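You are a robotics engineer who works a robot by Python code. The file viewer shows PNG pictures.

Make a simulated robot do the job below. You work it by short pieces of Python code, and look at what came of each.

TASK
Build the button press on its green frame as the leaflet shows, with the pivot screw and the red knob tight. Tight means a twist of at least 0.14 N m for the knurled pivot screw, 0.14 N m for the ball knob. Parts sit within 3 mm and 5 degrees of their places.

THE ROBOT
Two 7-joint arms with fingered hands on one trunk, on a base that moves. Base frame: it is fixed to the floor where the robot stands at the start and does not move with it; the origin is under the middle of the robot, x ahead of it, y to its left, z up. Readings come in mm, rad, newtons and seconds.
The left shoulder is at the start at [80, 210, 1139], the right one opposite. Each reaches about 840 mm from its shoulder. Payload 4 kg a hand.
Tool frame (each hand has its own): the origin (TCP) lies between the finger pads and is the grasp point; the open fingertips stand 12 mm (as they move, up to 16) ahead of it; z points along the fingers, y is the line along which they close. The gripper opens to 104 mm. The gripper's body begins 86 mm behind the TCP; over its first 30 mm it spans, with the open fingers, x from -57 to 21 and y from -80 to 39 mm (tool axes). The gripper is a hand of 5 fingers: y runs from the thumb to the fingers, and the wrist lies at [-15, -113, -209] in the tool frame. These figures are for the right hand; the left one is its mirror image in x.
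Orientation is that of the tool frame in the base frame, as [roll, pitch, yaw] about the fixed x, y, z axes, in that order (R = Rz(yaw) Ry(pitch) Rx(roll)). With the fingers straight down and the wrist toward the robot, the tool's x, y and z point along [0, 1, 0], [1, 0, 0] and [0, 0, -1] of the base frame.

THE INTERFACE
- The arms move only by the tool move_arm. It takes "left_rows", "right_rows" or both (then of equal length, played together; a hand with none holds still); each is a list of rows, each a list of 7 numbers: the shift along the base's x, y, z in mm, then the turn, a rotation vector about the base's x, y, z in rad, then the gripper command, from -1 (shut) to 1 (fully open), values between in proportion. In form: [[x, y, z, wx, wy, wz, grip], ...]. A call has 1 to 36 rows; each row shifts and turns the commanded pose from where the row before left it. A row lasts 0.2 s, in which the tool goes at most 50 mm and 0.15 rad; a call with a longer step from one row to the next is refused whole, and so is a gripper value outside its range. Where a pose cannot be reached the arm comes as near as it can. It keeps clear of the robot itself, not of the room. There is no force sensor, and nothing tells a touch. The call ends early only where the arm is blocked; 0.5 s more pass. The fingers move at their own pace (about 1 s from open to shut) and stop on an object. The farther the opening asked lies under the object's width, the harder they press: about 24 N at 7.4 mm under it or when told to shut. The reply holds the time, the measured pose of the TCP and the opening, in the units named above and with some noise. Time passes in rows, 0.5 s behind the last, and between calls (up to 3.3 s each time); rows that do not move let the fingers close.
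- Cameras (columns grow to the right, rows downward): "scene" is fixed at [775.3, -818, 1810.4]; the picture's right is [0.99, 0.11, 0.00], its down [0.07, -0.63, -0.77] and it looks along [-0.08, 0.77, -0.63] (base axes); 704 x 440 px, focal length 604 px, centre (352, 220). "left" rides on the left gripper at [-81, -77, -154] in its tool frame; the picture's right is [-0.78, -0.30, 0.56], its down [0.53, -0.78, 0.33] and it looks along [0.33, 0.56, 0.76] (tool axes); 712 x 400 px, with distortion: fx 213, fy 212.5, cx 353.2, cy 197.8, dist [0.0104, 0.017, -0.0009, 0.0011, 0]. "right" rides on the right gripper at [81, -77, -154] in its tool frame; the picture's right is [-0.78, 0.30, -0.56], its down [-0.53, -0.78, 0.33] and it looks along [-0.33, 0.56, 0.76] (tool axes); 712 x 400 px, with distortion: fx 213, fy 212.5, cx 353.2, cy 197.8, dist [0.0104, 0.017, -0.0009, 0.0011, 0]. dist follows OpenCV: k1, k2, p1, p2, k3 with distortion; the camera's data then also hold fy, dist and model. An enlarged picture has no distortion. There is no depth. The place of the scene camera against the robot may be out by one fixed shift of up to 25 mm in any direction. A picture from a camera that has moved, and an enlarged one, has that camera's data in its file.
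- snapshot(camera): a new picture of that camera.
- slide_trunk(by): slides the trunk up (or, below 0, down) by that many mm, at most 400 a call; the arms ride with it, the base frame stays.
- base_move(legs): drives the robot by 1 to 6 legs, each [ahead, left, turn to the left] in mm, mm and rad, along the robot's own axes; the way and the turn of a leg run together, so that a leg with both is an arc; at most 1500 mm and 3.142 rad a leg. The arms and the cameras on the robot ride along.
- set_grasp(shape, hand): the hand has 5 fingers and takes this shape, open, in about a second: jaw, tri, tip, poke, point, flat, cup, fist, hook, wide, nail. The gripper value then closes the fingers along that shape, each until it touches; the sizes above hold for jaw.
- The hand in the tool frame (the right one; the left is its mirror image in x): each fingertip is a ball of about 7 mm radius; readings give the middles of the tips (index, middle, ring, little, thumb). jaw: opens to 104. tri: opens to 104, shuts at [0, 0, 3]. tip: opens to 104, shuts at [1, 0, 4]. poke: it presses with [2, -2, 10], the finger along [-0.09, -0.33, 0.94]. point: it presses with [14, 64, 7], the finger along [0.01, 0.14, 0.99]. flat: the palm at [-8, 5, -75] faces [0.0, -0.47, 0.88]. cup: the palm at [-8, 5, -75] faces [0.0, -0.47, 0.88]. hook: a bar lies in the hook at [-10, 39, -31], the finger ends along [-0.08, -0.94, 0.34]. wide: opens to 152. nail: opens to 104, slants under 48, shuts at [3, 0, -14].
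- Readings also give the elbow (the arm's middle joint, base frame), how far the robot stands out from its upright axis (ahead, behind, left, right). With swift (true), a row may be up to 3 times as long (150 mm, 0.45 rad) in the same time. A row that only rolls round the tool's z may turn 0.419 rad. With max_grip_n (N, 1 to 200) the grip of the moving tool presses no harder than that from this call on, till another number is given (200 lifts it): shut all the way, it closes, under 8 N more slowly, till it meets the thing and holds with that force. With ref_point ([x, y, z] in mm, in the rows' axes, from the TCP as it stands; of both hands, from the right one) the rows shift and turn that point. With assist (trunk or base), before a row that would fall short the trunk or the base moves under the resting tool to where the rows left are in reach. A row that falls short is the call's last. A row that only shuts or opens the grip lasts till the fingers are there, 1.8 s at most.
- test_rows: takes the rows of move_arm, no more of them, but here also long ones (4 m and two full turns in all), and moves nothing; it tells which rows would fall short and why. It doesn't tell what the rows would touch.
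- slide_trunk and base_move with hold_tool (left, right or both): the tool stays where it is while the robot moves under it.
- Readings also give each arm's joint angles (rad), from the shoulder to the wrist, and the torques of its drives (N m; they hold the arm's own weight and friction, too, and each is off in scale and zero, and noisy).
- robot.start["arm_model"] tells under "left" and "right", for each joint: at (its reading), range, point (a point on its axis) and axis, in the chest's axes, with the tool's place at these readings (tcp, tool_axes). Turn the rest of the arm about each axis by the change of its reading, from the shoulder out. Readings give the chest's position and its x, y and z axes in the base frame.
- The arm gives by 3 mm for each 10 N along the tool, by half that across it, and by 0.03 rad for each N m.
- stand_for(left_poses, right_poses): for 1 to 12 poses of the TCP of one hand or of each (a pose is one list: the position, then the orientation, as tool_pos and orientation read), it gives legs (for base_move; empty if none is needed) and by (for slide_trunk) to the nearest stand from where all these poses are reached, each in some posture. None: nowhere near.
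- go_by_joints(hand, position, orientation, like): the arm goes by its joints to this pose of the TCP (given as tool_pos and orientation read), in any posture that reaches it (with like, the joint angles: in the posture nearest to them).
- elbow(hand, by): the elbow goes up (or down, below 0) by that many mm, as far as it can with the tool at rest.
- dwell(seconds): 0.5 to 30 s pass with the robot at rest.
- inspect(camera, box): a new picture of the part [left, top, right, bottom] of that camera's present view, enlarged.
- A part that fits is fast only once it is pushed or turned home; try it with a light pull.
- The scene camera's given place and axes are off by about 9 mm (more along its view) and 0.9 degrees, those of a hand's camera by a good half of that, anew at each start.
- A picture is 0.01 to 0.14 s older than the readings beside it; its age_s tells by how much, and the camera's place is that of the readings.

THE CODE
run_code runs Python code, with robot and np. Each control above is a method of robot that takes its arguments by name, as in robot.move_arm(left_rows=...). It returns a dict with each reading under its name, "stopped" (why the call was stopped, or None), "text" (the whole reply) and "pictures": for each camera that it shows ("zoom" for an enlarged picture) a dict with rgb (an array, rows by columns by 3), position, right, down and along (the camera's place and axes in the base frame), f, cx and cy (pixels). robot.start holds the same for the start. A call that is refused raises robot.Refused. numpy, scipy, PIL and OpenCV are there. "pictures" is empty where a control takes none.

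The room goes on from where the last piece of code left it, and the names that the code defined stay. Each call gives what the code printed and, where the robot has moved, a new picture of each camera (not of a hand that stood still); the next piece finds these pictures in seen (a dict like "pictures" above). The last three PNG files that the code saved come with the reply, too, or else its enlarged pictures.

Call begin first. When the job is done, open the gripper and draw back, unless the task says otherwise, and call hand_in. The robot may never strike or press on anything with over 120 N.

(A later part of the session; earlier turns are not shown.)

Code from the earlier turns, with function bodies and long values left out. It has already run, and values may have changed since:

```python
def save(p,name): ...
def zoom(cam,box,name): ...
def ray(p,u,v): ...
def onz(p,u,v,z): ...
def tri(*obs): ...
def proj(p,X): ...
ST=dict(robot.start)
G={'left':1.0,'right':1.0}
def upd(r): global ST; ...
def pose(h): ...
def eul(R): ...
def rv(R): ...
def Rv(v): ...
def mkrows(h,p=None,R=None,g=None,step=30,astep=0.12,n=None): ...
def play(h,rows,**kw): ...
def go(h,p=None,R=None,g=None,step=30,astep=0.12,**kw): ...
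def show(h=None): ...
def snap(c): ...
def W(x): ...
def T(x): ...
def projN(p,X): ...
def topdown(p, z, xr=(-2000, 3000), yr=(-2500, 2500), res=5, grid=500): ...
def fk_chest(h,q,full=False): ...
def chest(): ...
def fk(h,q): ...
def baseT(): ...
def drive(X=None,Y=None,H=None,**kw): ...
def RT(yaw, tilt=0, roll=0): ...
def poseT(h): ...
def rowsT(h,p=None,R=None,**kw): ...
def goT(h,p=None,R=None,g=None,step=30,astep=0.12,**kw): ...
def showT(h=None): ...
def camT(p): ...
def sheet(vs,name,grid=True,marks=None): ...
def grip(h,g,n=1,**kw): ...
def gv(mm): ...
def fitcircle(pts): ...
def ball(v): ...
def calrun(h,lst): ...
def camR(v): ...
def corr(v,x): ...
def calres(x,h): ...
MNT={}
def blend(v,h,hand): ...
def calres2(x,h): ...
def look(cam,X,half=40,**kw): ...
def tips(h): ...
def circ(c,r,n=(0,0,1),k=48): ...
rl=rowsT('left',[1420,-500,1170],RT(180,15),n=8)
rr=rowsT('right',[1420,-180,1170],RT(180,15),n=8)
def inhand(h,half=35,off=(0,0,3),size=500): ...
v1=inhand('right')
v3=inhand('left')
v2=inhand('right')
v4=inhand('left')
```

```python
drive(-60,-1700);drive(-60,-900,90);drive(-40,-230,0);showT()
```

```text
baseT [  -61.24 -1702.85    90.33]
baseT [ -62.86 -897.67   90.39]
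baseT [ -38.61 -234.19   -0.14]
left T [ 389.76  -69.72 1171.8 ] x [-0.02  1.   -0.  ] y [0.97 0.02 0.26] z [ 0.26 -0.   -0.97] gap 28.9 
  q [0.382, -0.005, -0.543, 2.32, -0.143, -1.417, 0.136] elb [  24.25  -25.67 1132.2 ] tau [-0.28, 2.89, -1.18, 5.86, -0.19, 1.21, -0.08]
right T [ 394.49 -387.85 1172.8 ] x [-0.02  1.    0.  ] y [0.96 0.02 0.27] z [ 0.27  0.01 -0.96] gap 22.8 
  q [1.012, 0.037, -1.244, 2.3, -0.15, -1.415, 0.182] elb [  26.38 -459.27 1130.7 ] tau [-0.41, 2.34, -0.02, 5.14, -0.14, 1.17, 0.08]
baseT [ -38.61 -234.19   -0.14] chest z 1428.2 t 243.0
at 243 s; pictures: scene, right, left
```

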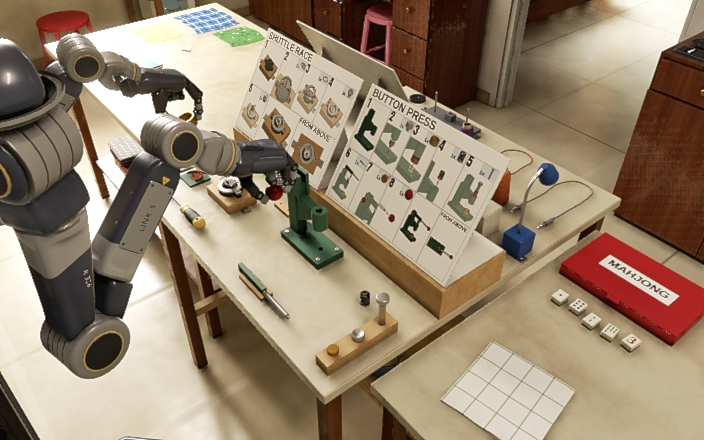

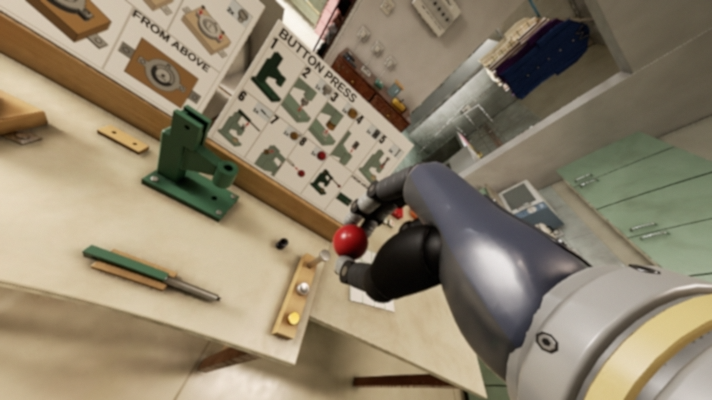

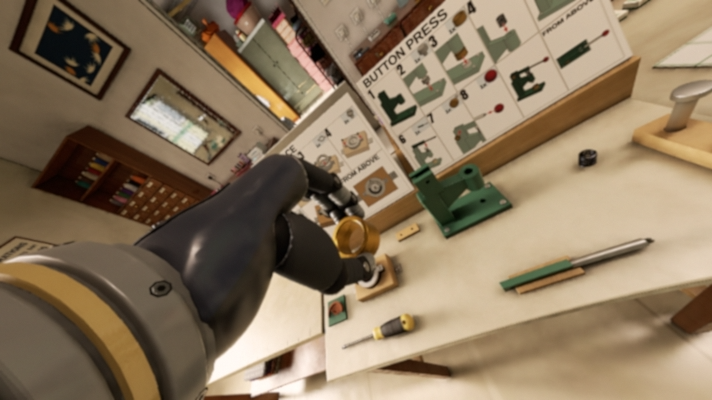

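```python
upd(robot.slide_trunk(by=-170))
rl=rowsT('left',[430,10,990],RT(0,25),n=6);rr=rowsT('right',[450,-370,990],RT(10,25),n=6)
print(robot.test_rows(left_rows=rl,right_rows=rr)['text'][:100])
upd(robot.move_arm(left_rows=rl,right_rows=rr));showT()
F=np.array([610,-160,880.])
vl=look('left',F,130,size=800);vr=look('right',F,130,size=800);vs=look('scene',F,130,size=800)
sheet([vl,vr],'a.png');sheet([vs],'b.png')
sheet([look('right',[760,-330,980],230,size=1200)],'c.png',grid=False)
```

```text
every row is in reach
left fingertips at the last pose, as now bent (base frame): [[319.0, 320.0, 99
left T [432.68  10.11 989.8 ] x [-0.  1.  0.] y [ 0.91 -0.    0.42] z [ 0.42  0.   -0.91] gap 28.9 
  q [0.616, -0.079, -0.356, 2.185, 0.246, -1.063, -0.272] elb [  5.44 -43.63 961.6 ] tau [-0.15, 3.34, -1.03, 6.74, 0.27, 1.27, -0.04]
right T [ 452.41 -370.81  988.9 ] x [-0.17  0.99  0.  ] y [0.89 0.15 0.42] z [ 0.42  0.07 -0.91] gap 21.5 
  q [1.051, -0.002, -1.171, 2.119, 0.051, -1.038, -0.051] elb [  22.7  -444.84  957.1 ] tau [-0.45, 1.6, -0.13, 5.83, 0.14, 1.3, 0.1]
baseT [ -38.61 -234.19   -0.02] chest z 1259.0 t 248.0
at 248 s; pictures: scene, right, left, a.png, b.png, c.png
```

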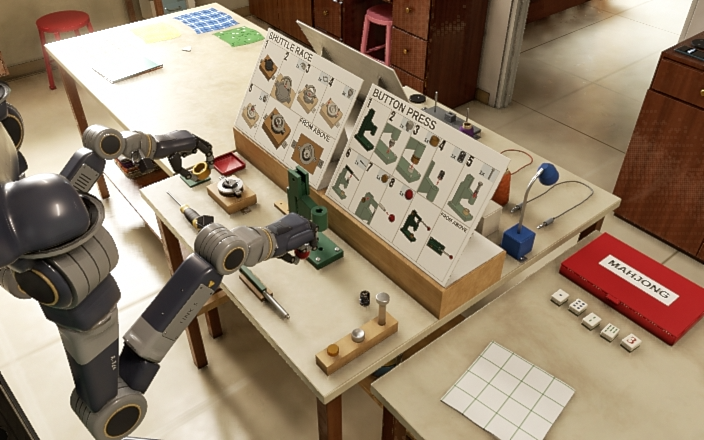

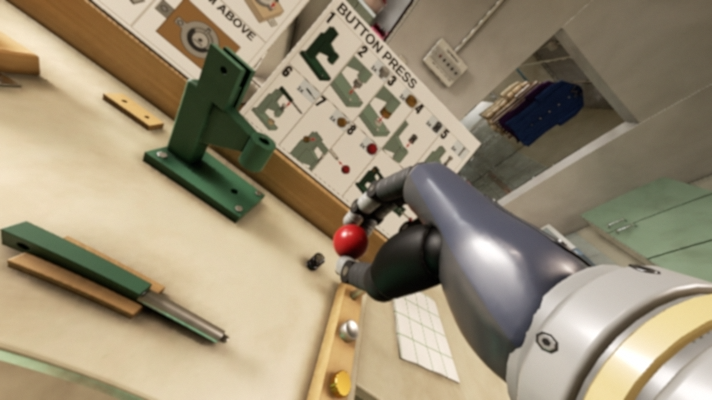

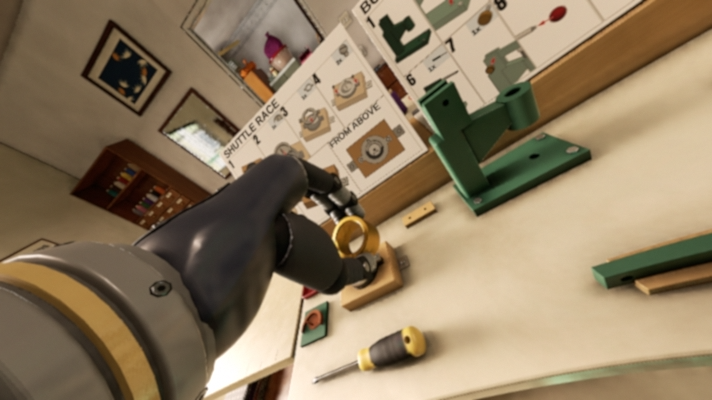

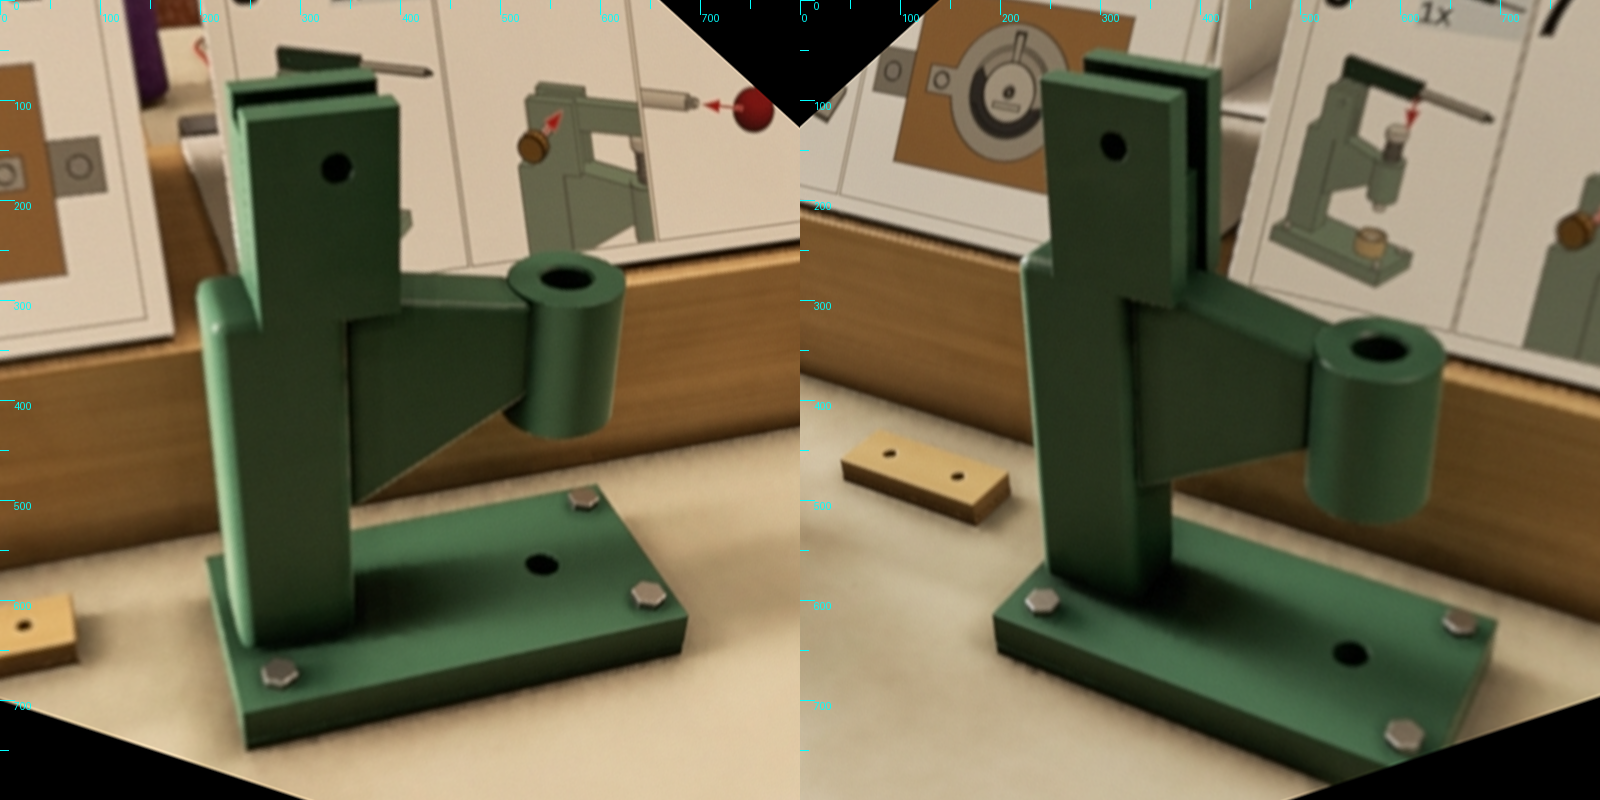

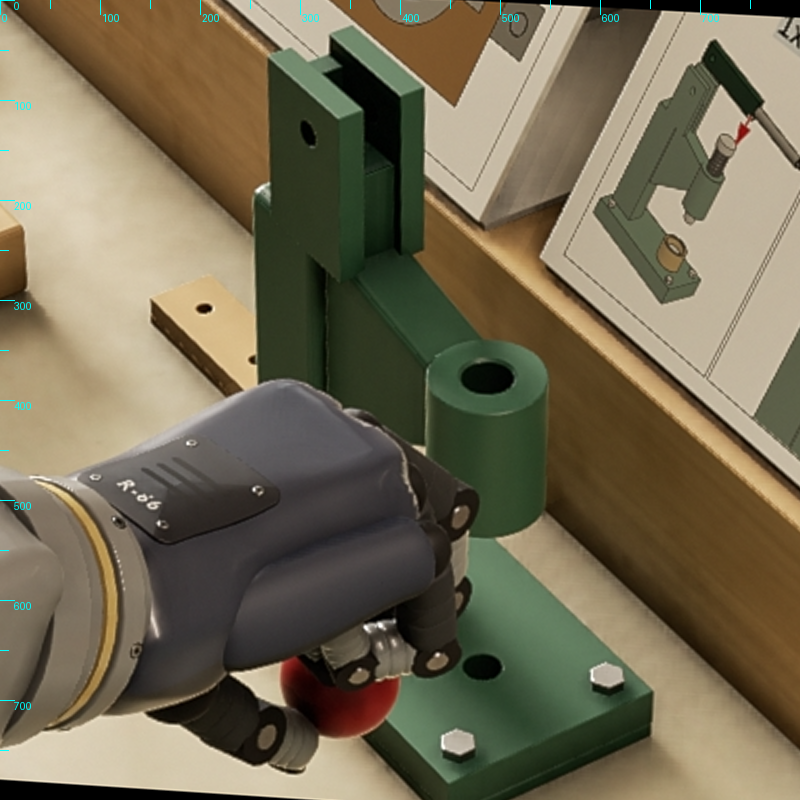

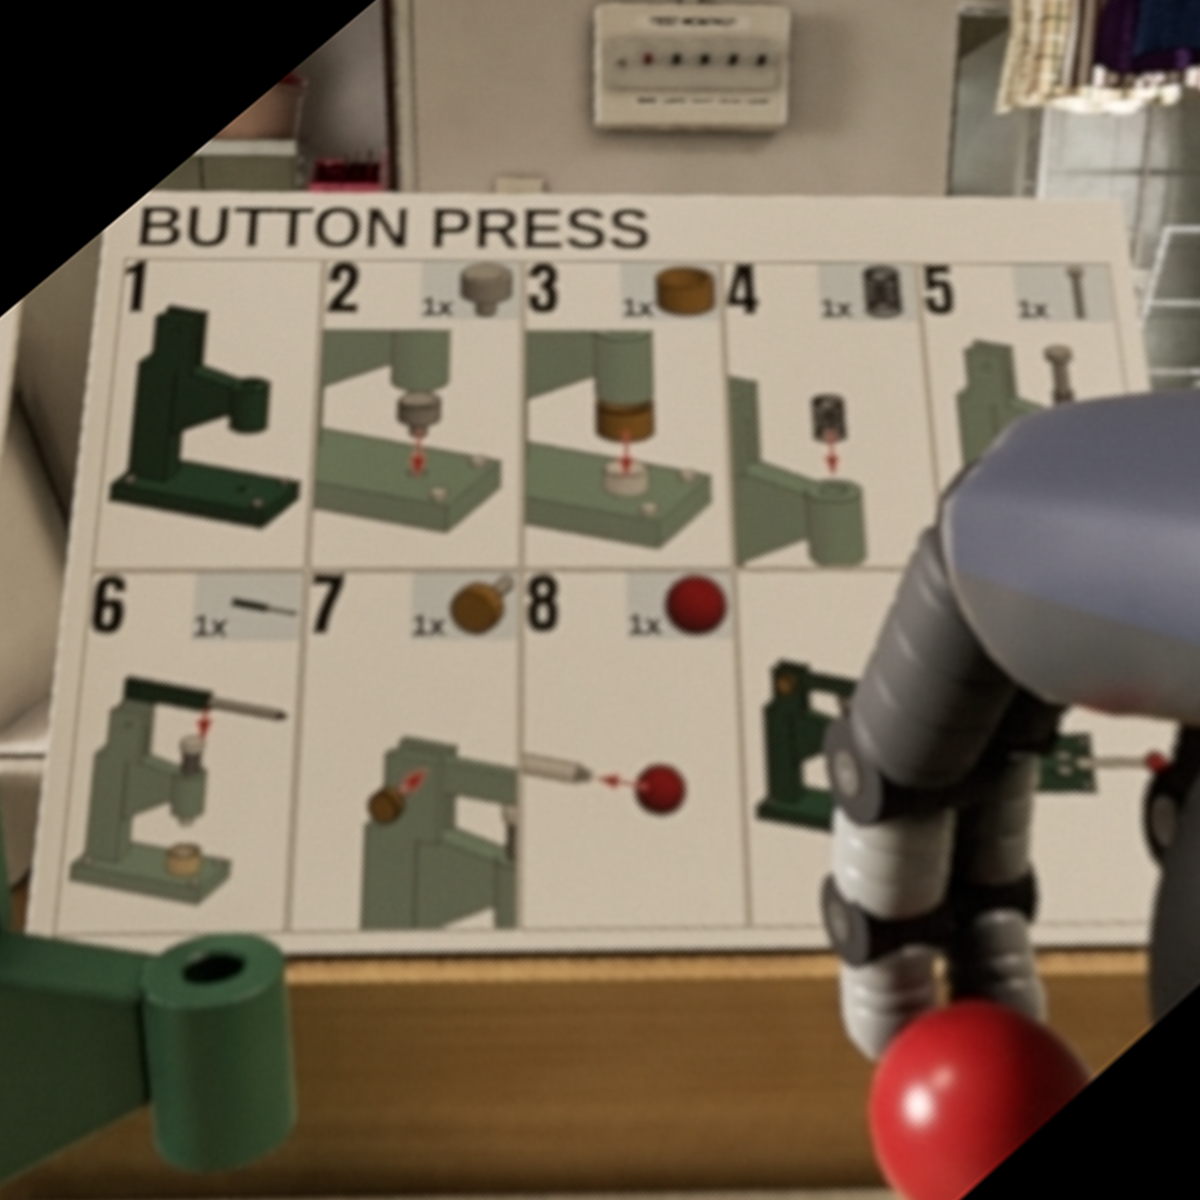

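```python
feat=dict(pivot=((336,168),(313,146),(308,132)),guide=((567,278),(580,349),(487,377)),die=((542,564),(550,654),(482,666)),
 boltFR=((648,592),(604,733),(459,742)),boltBR=((584,496),(660,620),(606,676)),boltFL=((279,671),(242,599),None),
 forkFL=((243,113),(241,80),(269,57)),forkFR=((399,104),(372,100),(341,117)),forkBR=((373,68),(421,70),(423,86)),forkBL=((227,84),(297,50),(349,27)),
 baseBR=((597,486),(697,622),(652,692)),baseFL=((245,715),(193,614),None),baseFLb=((247,749),(197,651),None))
FP={}
for k,(a,b,c) in feat.items():
    X,e=tri((vl,*a),(vr,*b));FP[k]=X
    print(k,X,e,'' if c is None else (proj(vs,X)-c)*130/400)
LV=np.array([420,-230,800.]);RK=np.array([520,-490,820.])
v1=look('left',LV,130,size=800);v2=look('right',LV,130,size=800);sheet([v1,v2],'a.png')
v3=look('right',RK,130,size=800);v4=look('scene',RK,130,size=800);sheet([v3,v4],'b.png')
```

```text
pivot [ 592.51 -136.71  971.37] [1.73 1.73] [1.51 7.05]
guide [ 610.54 -214.62  916.82] [1.32 1.32] [3.59 7.05]
die [ 610.96 -214.08  794.84] [0.65 0.65] [3.63 6.69]
boltFR [ 582.   -243.33  798.64] [0.42 0.42] [3.73 6.67]
boltBR [ 641.51 -243.77  797.76] [0.84 0.84] [5.07 6.58]
boltFL [ 579.67 -107.99  801.35] [1.18 1.18] 
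forkFL [ 593.72 -113.27  987.6 ] [0.68 0.68] [2.   5.67]
forkFR [ 594.24 -154.81  986.82] [1.97 1.97] [2.37 7.4 ]
forkBR [ 623.51 -155.39  987.03] [1.84 1.84] [1.6  7.82]
forkBL [ 623.75 -113.59  986.71] [2.08 2.08] [2.12 6.67]
baseBR [ 652.76 -254.8   792.09] [0.91 0.91] [5.41 7.54]
baseFL [568.17 -94.26 797.38] [1.56 1.56] 
baseFLb [569.04 -93.76 779.21] [0.97 0.97]
at 248 s; pictures: a.png, b.png
```

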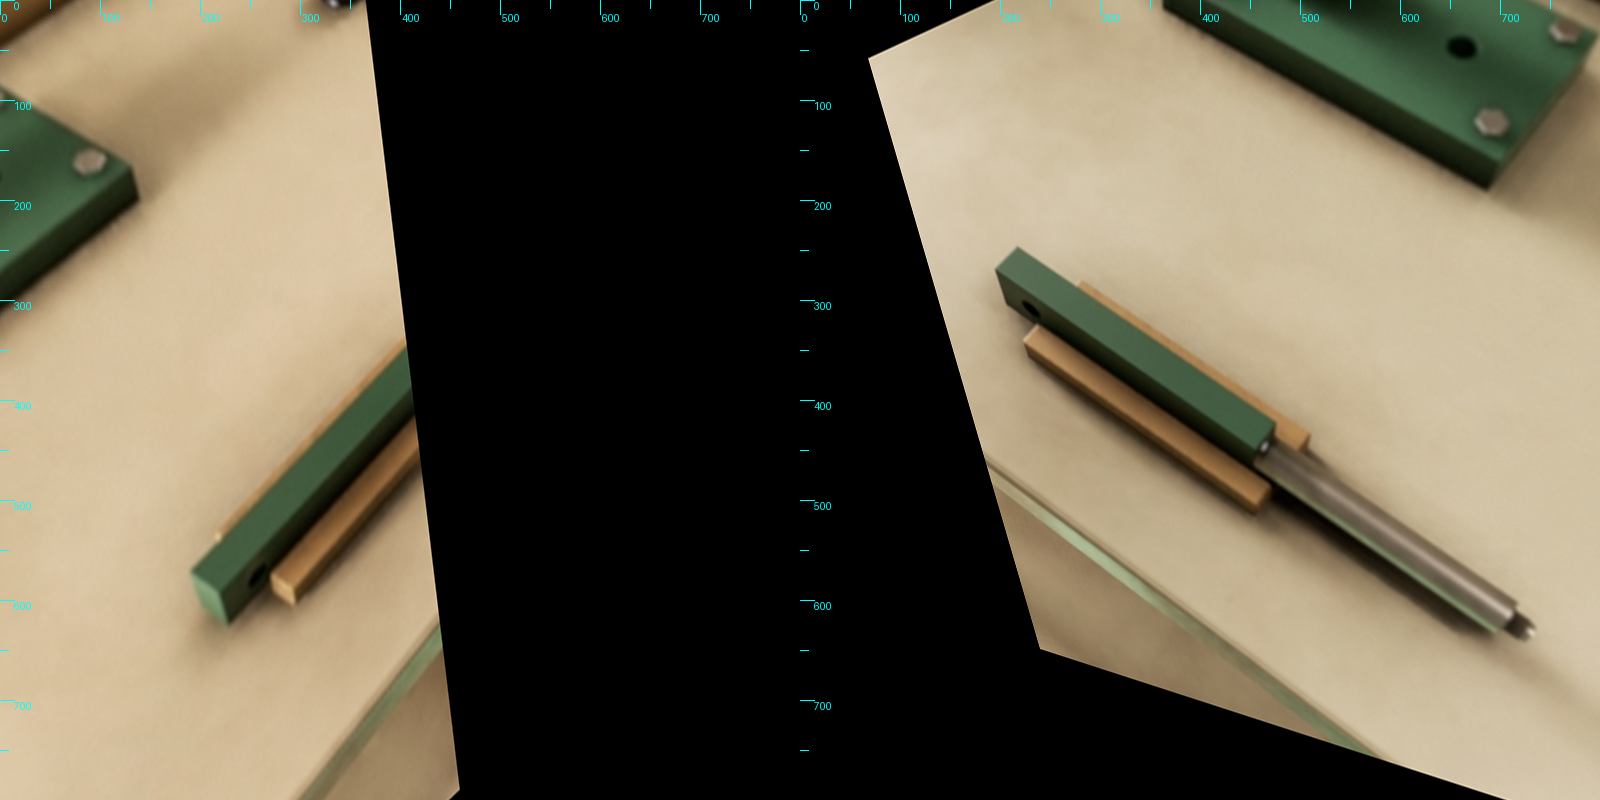

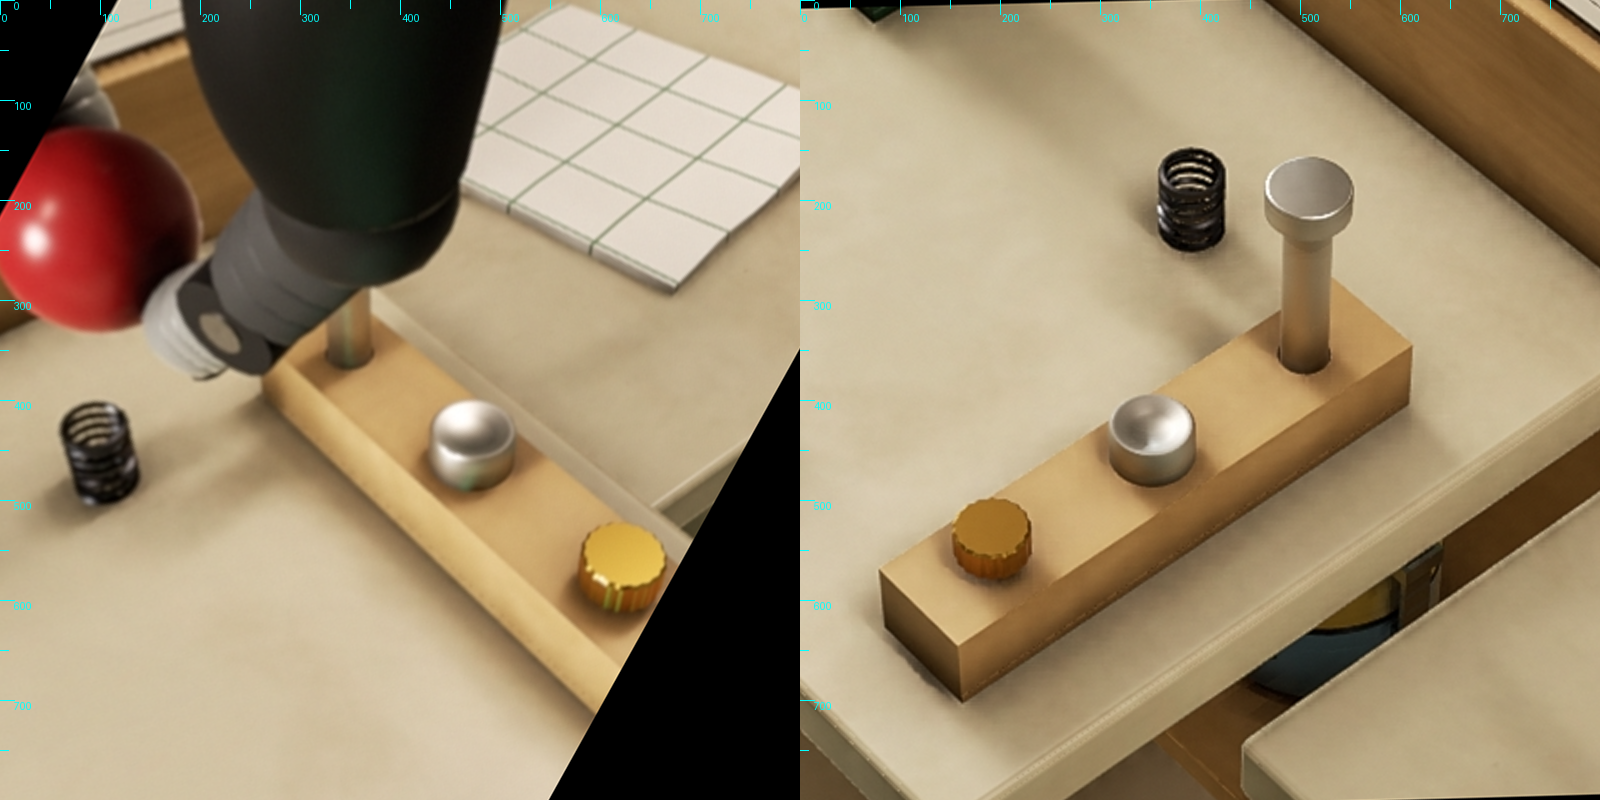

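```python
def chk(h,rows):
    t=robot.test_rows(**{h+'_rows':rows[:36]})['text']
    if not t.startswith('every'): print(t[:700]);return False
    return True
def goC(h,p=None,R=None,g=None,step=30,astep=0.12,**kw):
    rows=rowsT(h,p,R,g=g,step=step,astep=astep)
    if not chk(h,rows): raise RuntimeError('unreachable')
    return play(h,rows,**kw)
goC('right',[450,-570,1000],RT(15,20))
goC('left',[470,-330,900],RT(-35,0))
goC('left',[505,-345,815],RT(-35,0),step=20);showT()
sheet([inhand('left'),look('right',[505,-345,800],60,size=500),look('scene',[505,-345,800],60,size=500)],'a.png')
```

```text
left T [ 505.37 -345.14  814.8 ] x [ 0.57  0.82 -0.  ] y [ 0.82 -0.57 -0.  ] z [-0. -0. -1.] gap 28.9 
  q [-0.22, 0.661, -0.677, 1.009, 0.265, -0.922, 0.218] elb [ 209.66  -47.73 1014.2 ] tau [-0.47, 11.95, 0.73, 6.82, -0.25, 1.0, 0.04]
right T [ 450.92 -570.14 1001.5 ] x [-0.26  0.97  0.  ] y [0.91 0.24 0.34] z [ 0.33  0.09 -0.94] gap 22.7 
  q [1.354, 0.429, -0.853, 1.899, 0.895, -1.285, -0.506] elb [  50.49 -557.48  979.5 ] tau [-0.15, 6.61, 1.83, 5.37, 0.64, 1.09, 0.08]
baseT [ -38.61 -234.19   -0.02] chest z 1257.7 t 255.5
at 256 s; pictures: scene, right, left, a.png
```

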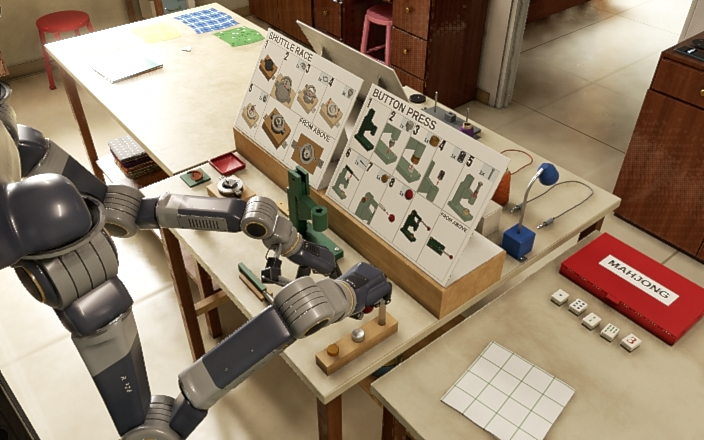

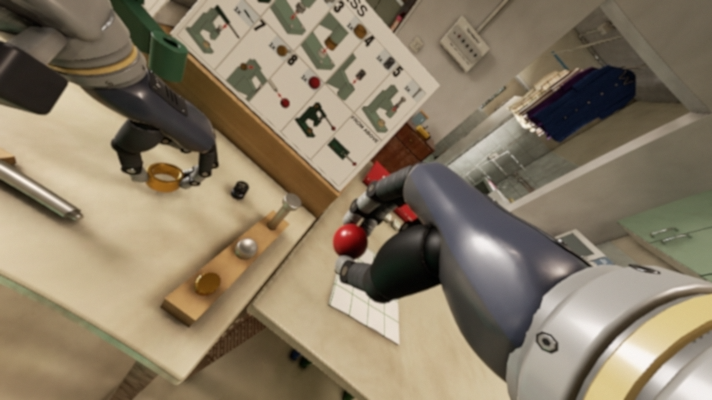

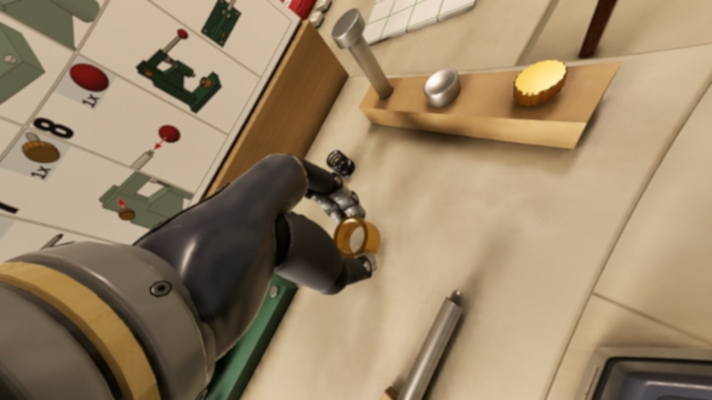

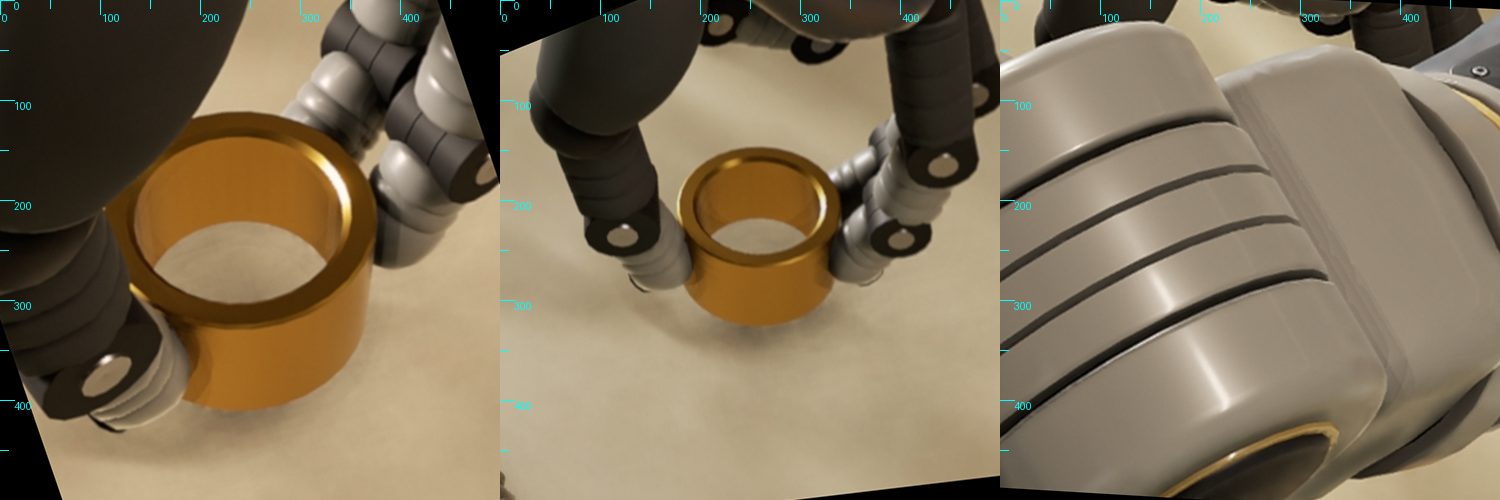

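```python
def rel(h,d=(0,0,0),w=(0,0,0),n=1,g=None,**kw):
    d=W(d)/n;w=W(w)/n;gg=G[h] if g is None else g
    return play(h,[list(map(float,d))+list(map(float,w))+[float(gg)]]*n,**kw)
def pt(h,tag=''):
    print(tag,poseT(h)[0],'gap',ST[h+'_finger_gap'],'tau',ST[h+'_joint torques'])
rel('left',[0,0,-14],n=3);pt('left')
for i in range(4):
    rel('left',[0,0,-2]);pt('left')
sheet([inhand('left'),look('right',[505,-345,790],40,size=500)],'a.png')
```

```text
[ 504.59 -344.36  800.6 ] gap 28.9 tau [0.33, 12.11, 0.81, 7.12, -0.16, 0.93, 0.05]
 [ 504.73 -345.21  798.1 ] gap 29.3 tau [0.32, 11.8, 0.46, 7.11, -0.18, 0.87, 0.04]
 [ 504.87 -346.06  797.2 ] gap 29.8 tau [-0.12, 12.87, 0.48, 7.35, -0.02, 0.93, 0.05]
 [ 504.24 -346.98  795.4 ] gap 30.1 tau [-0.09, 11.97, 0.74, 5.54, -0.09, 0.82, 0.01]
 [ 504.24 -347.12  795.1 ] gap 29.9 tau [0.2, 9.51, 0.25, 5.62, -0.18, 0.51, 0.0]
at 259 s; pictures: scene, left, a.png
```

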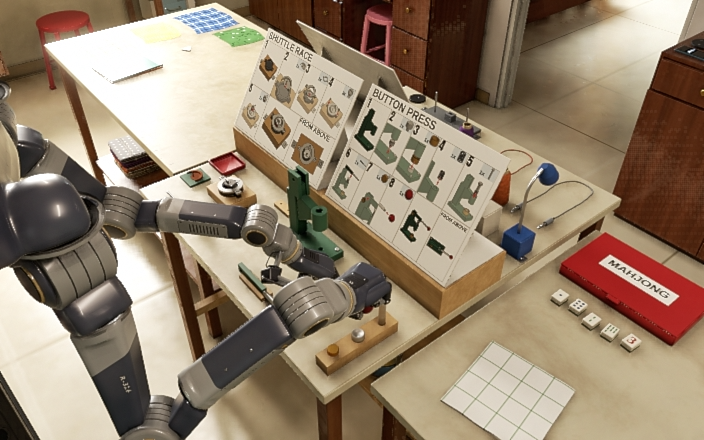

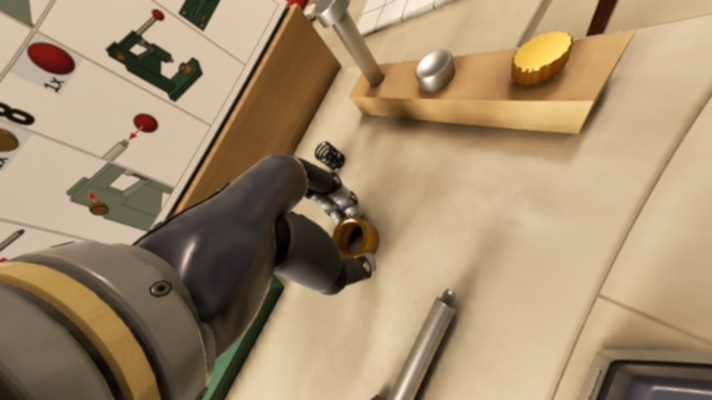

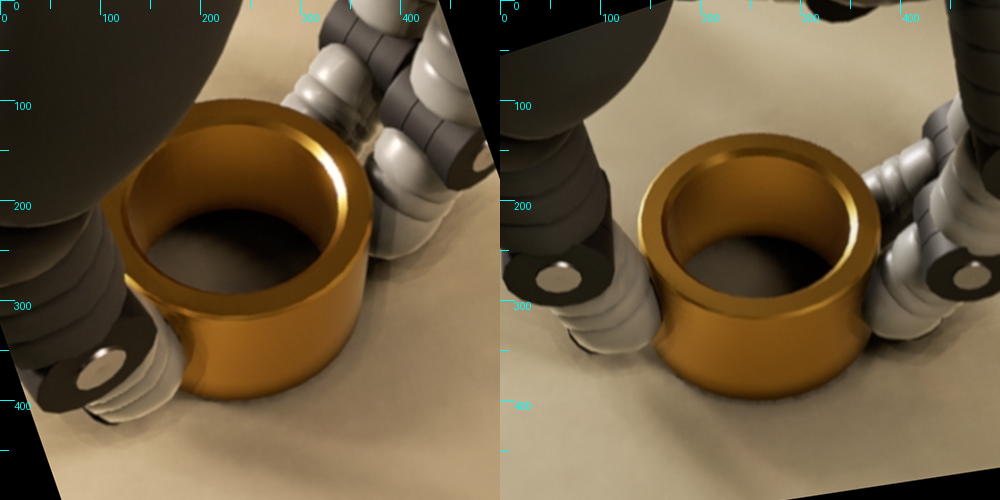

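```python
grip('left',gv(56));rel('left',[0,0,20],n=3);rel('left',[-20,0,90],n=4)
goC('left',[430,-40,960],RT(-10,15),g=gv(40))
print(camT(snap('left'))['position'])
goC('right',[480,-330,1010],RT(70,70));showT()
P,R=poseT('right')
v=look('left',P,30,size=600);sheet([v,look('scene',[505,-345,790],40)],'a.png',marks=[np.array([P,P+R[:,2]*18])])
```

```text
[ 303.56 -100.48 1086.8 ]
left T [430.63 -41.72 959.2 ] x [0.17 0.98 0.01] y [ 0.95 -0.17  0.26] z [ 0.25 -0.04 -0.97] gap 39.7 
  q [0.492, 0.024, -0.379, 2.105, 0.241, -1.246, -0.257] elb [ 28.71 -23.9  957.9 ] tau [-0.21, 3.9, -0.6, 6.47, 0.28, 1.0, 0.04]
right T [ 479.56 -330.36 1008.7 ] x [-0.94  0.34  0.  ] y [0.12 0.32 0.94] z [ 0.32  0.88 -0.34] gap 22.5 
  q [0.806, 0.445, -0.81, 1.162, 2.217, -1.337, -1.733] elb [ 112.08 -540.72  979.9 ] tau [-0.53, 8.93, 1.97, 5.68, 1.35, -0.24, 0.06]
baseT [ -38.61 -234.19   -0.02] chest z 1258.7 t 268.6
Traceback (most recent call last):
  File "code35", line 7, in <module>
    v=look('left',P,30,size=600);sheet([v,look('scene',[505,-345,790],40)],'a.png',marks=[np.array([P,P+R[:,2]*18])])
  File "code22", line 15, in look
    v=_look(cam,X,half,**kw);v0=v
  File "code16", line 13, in look
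    z=camT(robot.inspect(camera=cam,box=box)['pictures']['zoom'])
           ~~~~~~~~~~~~~^^^^^^^^^^^^^^^^^^^^
Refused: -73 is not a number from 0 to 400
at 269 s; pictures: scene, right, left
```

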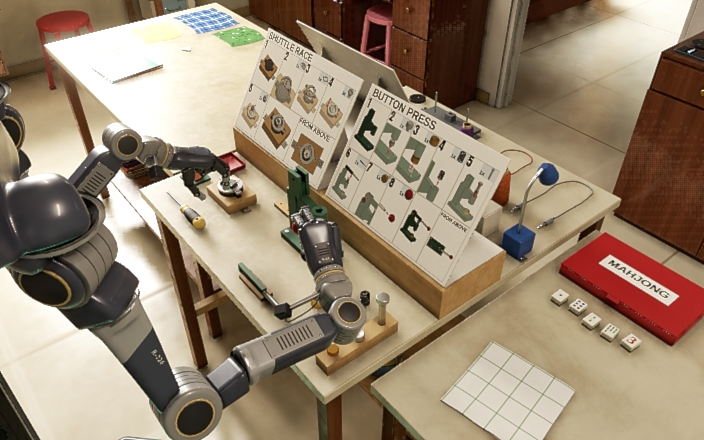

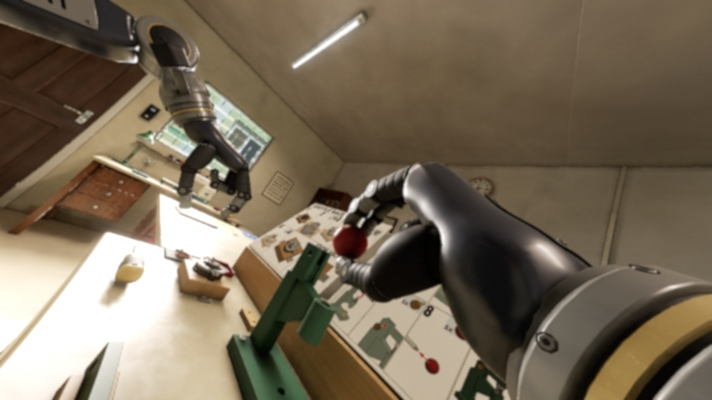

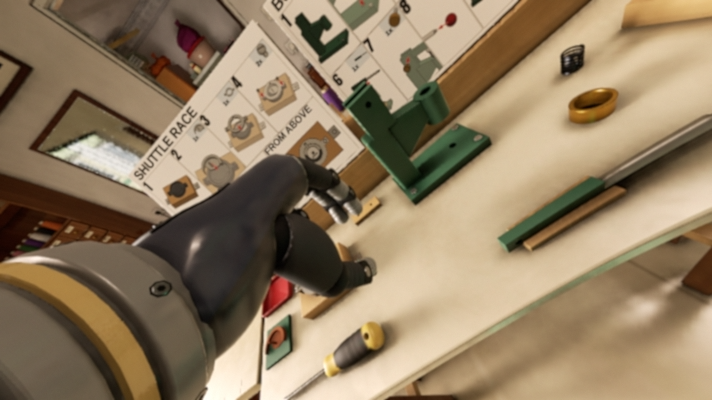

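```python
def vcam(h,P,R):
    t,Rm=MNT[h];C=R@Rm
    return dict(position=np.array(P,float)+R@t,right=C[:,0],down=C[:,1],along=C[:,2],f=213.,cx=353.2,cy=197.8)
R=RT(-30,50);c=vcam('left',[500,-50,1040],R);print(c['position'],proj(c,[440,-300,1010]))
goC('left',[500,-50,1040],R)
goC('right',[440,-300,1010],RT(85,80));showT()
P,R=poseT('right')
v=look('left',P,30,size=600);sheet([v],'a.png',marks=[np.array([P,P+R[:,2]*18])])
```

```text
[ 314.27  -37.48 1080.35] [627.34  88.51]
left T [ 500.99  -48.86 1041.3 ] x [0.5  0.86 0.  ] y [ 0.56 -0.32  0.77] z [ 0.66 -0.38 -0.64] gap 39.7 
  q [0.611, 0.113, -0.246, 1.845, 1.244, -0.962, -1.058] elb [ 50.56 -10.25 958.1 ] tau [-0.14, 4.88, -0.35, 6.11, 0.95, 0.56, -0.03]
right T [ 439.47 -300.03 1010.5 ] x [-1.    0.09 -0.01] y [0.01 0.18 0.98] z [ 0.09  0.98 -0.18] gap 22.5 
  q [0.658, 0.504, -0.827, 0.963, 2.419, -1.592, -1.831] elb [ 138.95 -539.17  988.4 ] tau [-0.51, 9.27, 2.05, 5.45, 1.29, -0.34, 0.02]
baseT [ -38.61 -234.19   -0.02] chest z 1257.6 t 271.8
at 272 s; pictures: scene, right, left, a.png
```

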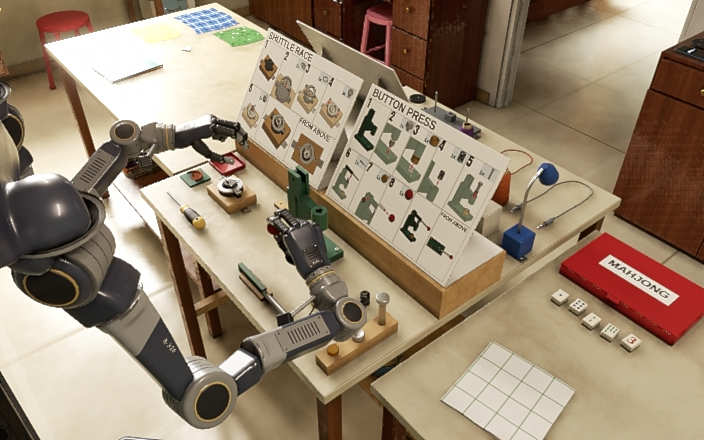

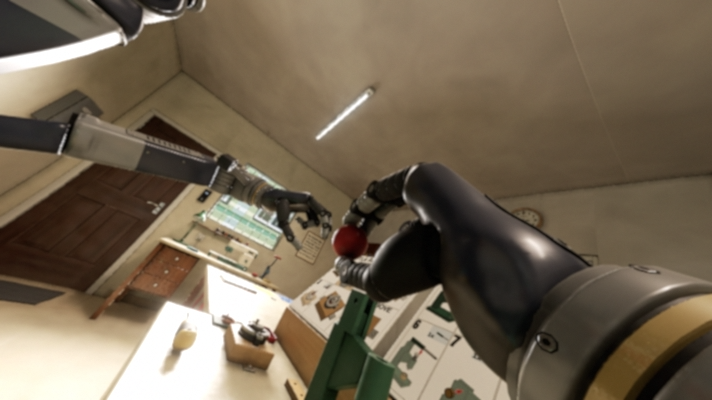

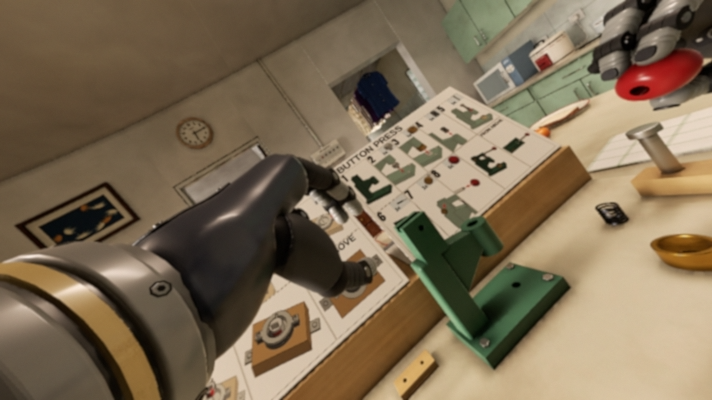

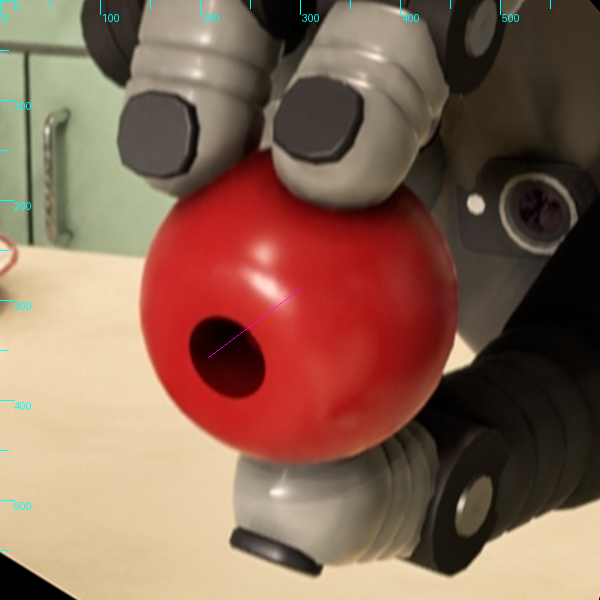

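```python
goC('left',[430,200,960],RT(-20,15))
goC('right',[440,-250,1000],RT(45,10))
goC('right',[450,-20,940],RT(45,0))
goC('right',[490,-10,812],RT(45,0),step=20);showT()
sheet([inhand('right'),look('left',[490,-10,800],40,size=500)],'a.png')
```

```text
left T [431.12 200.75 958.7 ] x [ 0.34  0.94 -0.01] y [ 0.91 -0.33  0.27] z [ 0.25 -0.1  -0.96] gap 39.7 
  q [1.0, 0.475, -0.141, 1.555, 0.902, -1.574, -0.984] elb [102.25  74.95 982.7 ] tau [0.28, 8.9, 0.2, 5.36, 0.99, 0.56, 0.07]
right T [490.87  -8.63 811.5 ] x [-0.71  0.71  0.01] y [ 0.71  0.71 -0.  ] z [-0.01  0.01 -1.  ] gap 22.5 
  q [-0.459, 0.967, -1.025, 0.59, 0.646, -0.7, 0.278] elb [ 265.45 -356.24 1078.8 ] tau [0.13, 14.91, 1.85, 4.77, -0.12, 0.84, 0.12]
baseT [ -38.61 -234.19   -0.02] chest z 1259.0 t 282.3
at 282 s; pictures: scene, right, left, a.png
```

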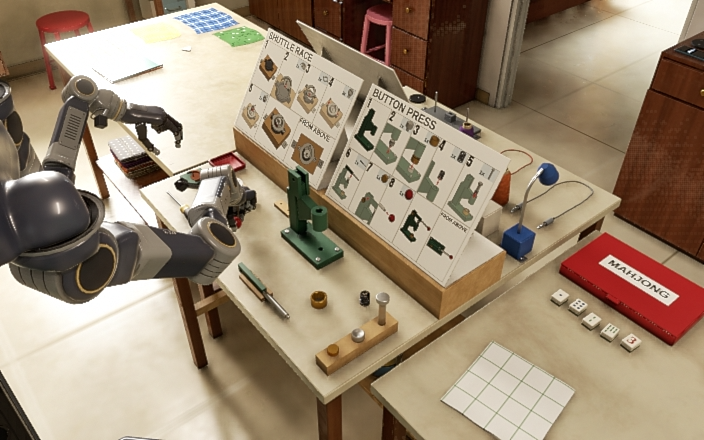

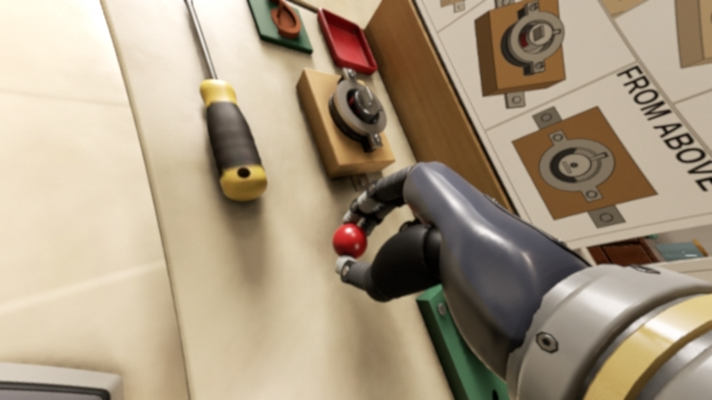

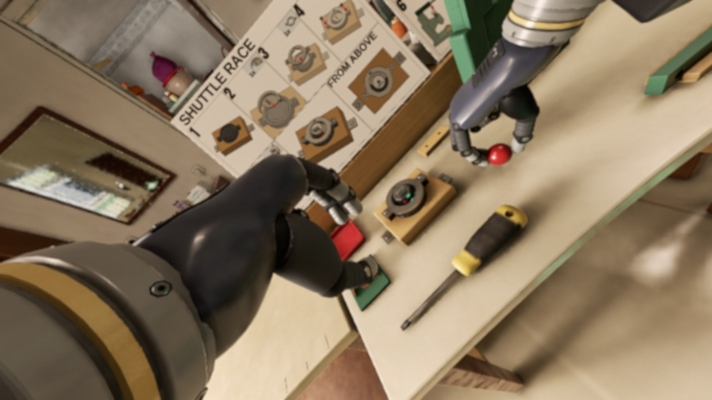

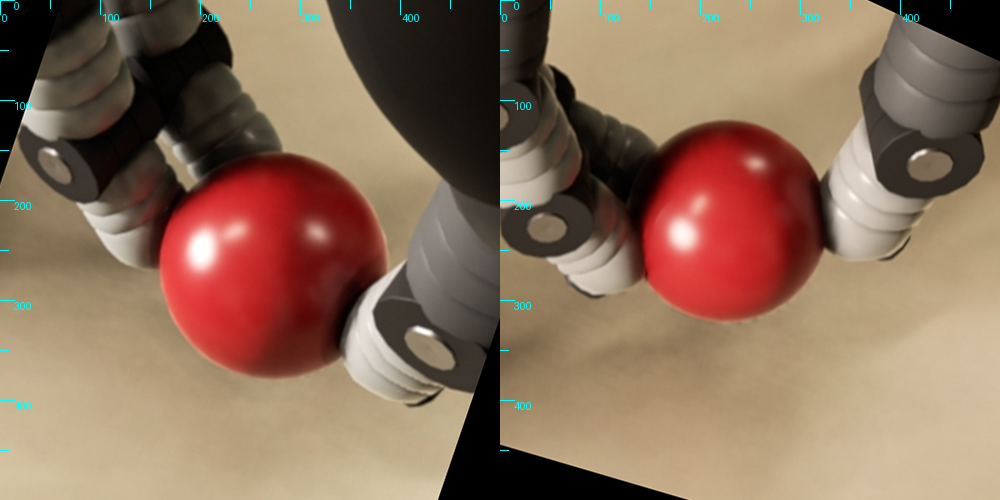

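```python
def jac(h,q=None):
    q=np.array(ST[h+'_joint angles'] if q is None else q,float);P,R=fk(h,q);J=np.zeros((6,7))
    for i in range(7):
        d=q.copy();d[i]+=1e-5;P2,R2=fk(h,d);J[:3,i]=T(P2-P)/1e-5/1000;J[3:,i]=T(rv(R2@R.T))/1e-5
    return J
SIG=np.array([.35,.45,.25,.25,.07,.07,.04])
def tau(h,n=1):
    a=[np.array(ST[h+'_joint torques'])]
    for i in range(n-1): upd(robot.dwell(seconds=0.5));a.append(np.array(ST[h+'_joint torques']))
    return np.mean(a,0)
def force(h,t0,t=None):
    t=tau(h) if t is None else t
    J=jac(h);return np.linalg.lstsq(-J[:3].T/SIG[:,None],(t-t0)/SIG,rcond=None)[0]
rel('right',[0,0,-9],n=3);t0=tau('right',3);pt('right')
for i in range(6):
    rel('right',[0,0,-1.5]);f=force('right',t0,tau('right',2));print(poseT('right')[0],f)
    if f[2]>2: break
sheet([inhand('right'),look('left',[490,-10,795],40,size=500)],'a.png')
```

```text
[490.73  -8.2  802.8 ] gap 21.8 tau [-0.34, 15.93, 2.13, 4.81, -0.06, 0.92, 0.06]
[489.81  -9.69 801.5 ] [-0.16  0.06  0.01]
[490.66 -10.39 800.9 ] [-0.16 -0.35  0.45]
[491.09  -9.26 799.6 ] [ 0.01  0.31 -0.24]
[490.94 -11.24 798.4 ] [-0.32 -0.46  0.66]
[491.01 -10.47 797.4 ] [-0.51 -0.98  3.43]
at 290 s; pictures: scene, right, a.png
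```

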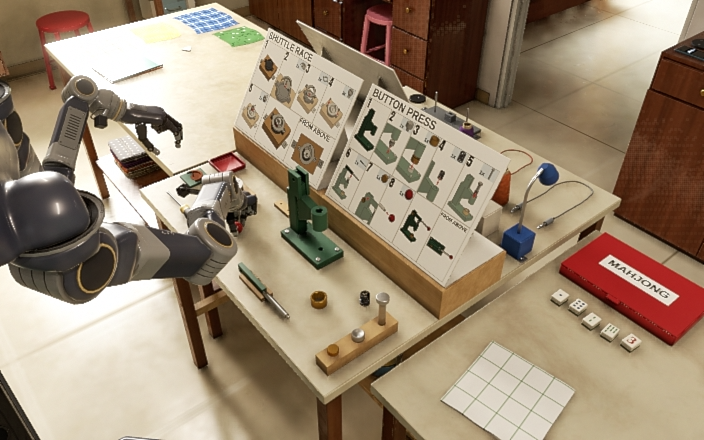

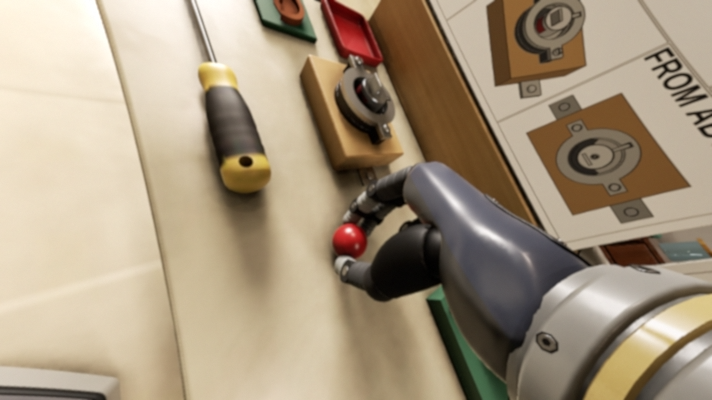

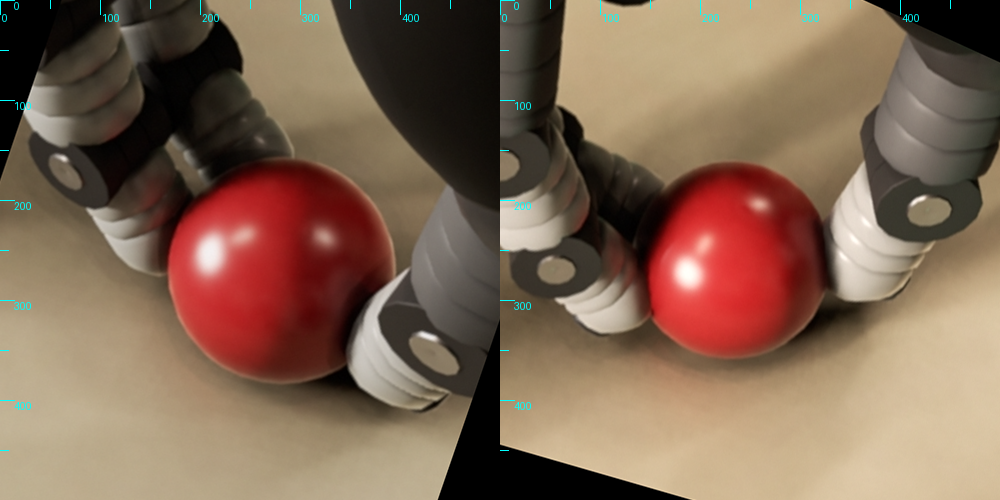

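```python
rel('right',[0,0,0.7])
grip('right',-1,max_grip_n=3)
play('right',[[0,0,0,0,0,0,gv(m)] for m in(24,28,32,36,38)])
v1=look('left',[490,-10,795],40,size=500);upd(robot.dwell(seconds=2));v2=look('left',[490,-10,795],40,size=500)
print(ball(v1),ball(v2),ST['right_finger_gap']);sheet([v1,v2,inhand('right')],'a.png')
```

```text
(array([232.86, 258.92,  96.33]), np.float64(0.7304832713754646)) (array([232.76, 258.78,  96.32]), np.float64(0.7272727272727273)) 36.0
at 295 s; pictures: scene, right, a.png
```

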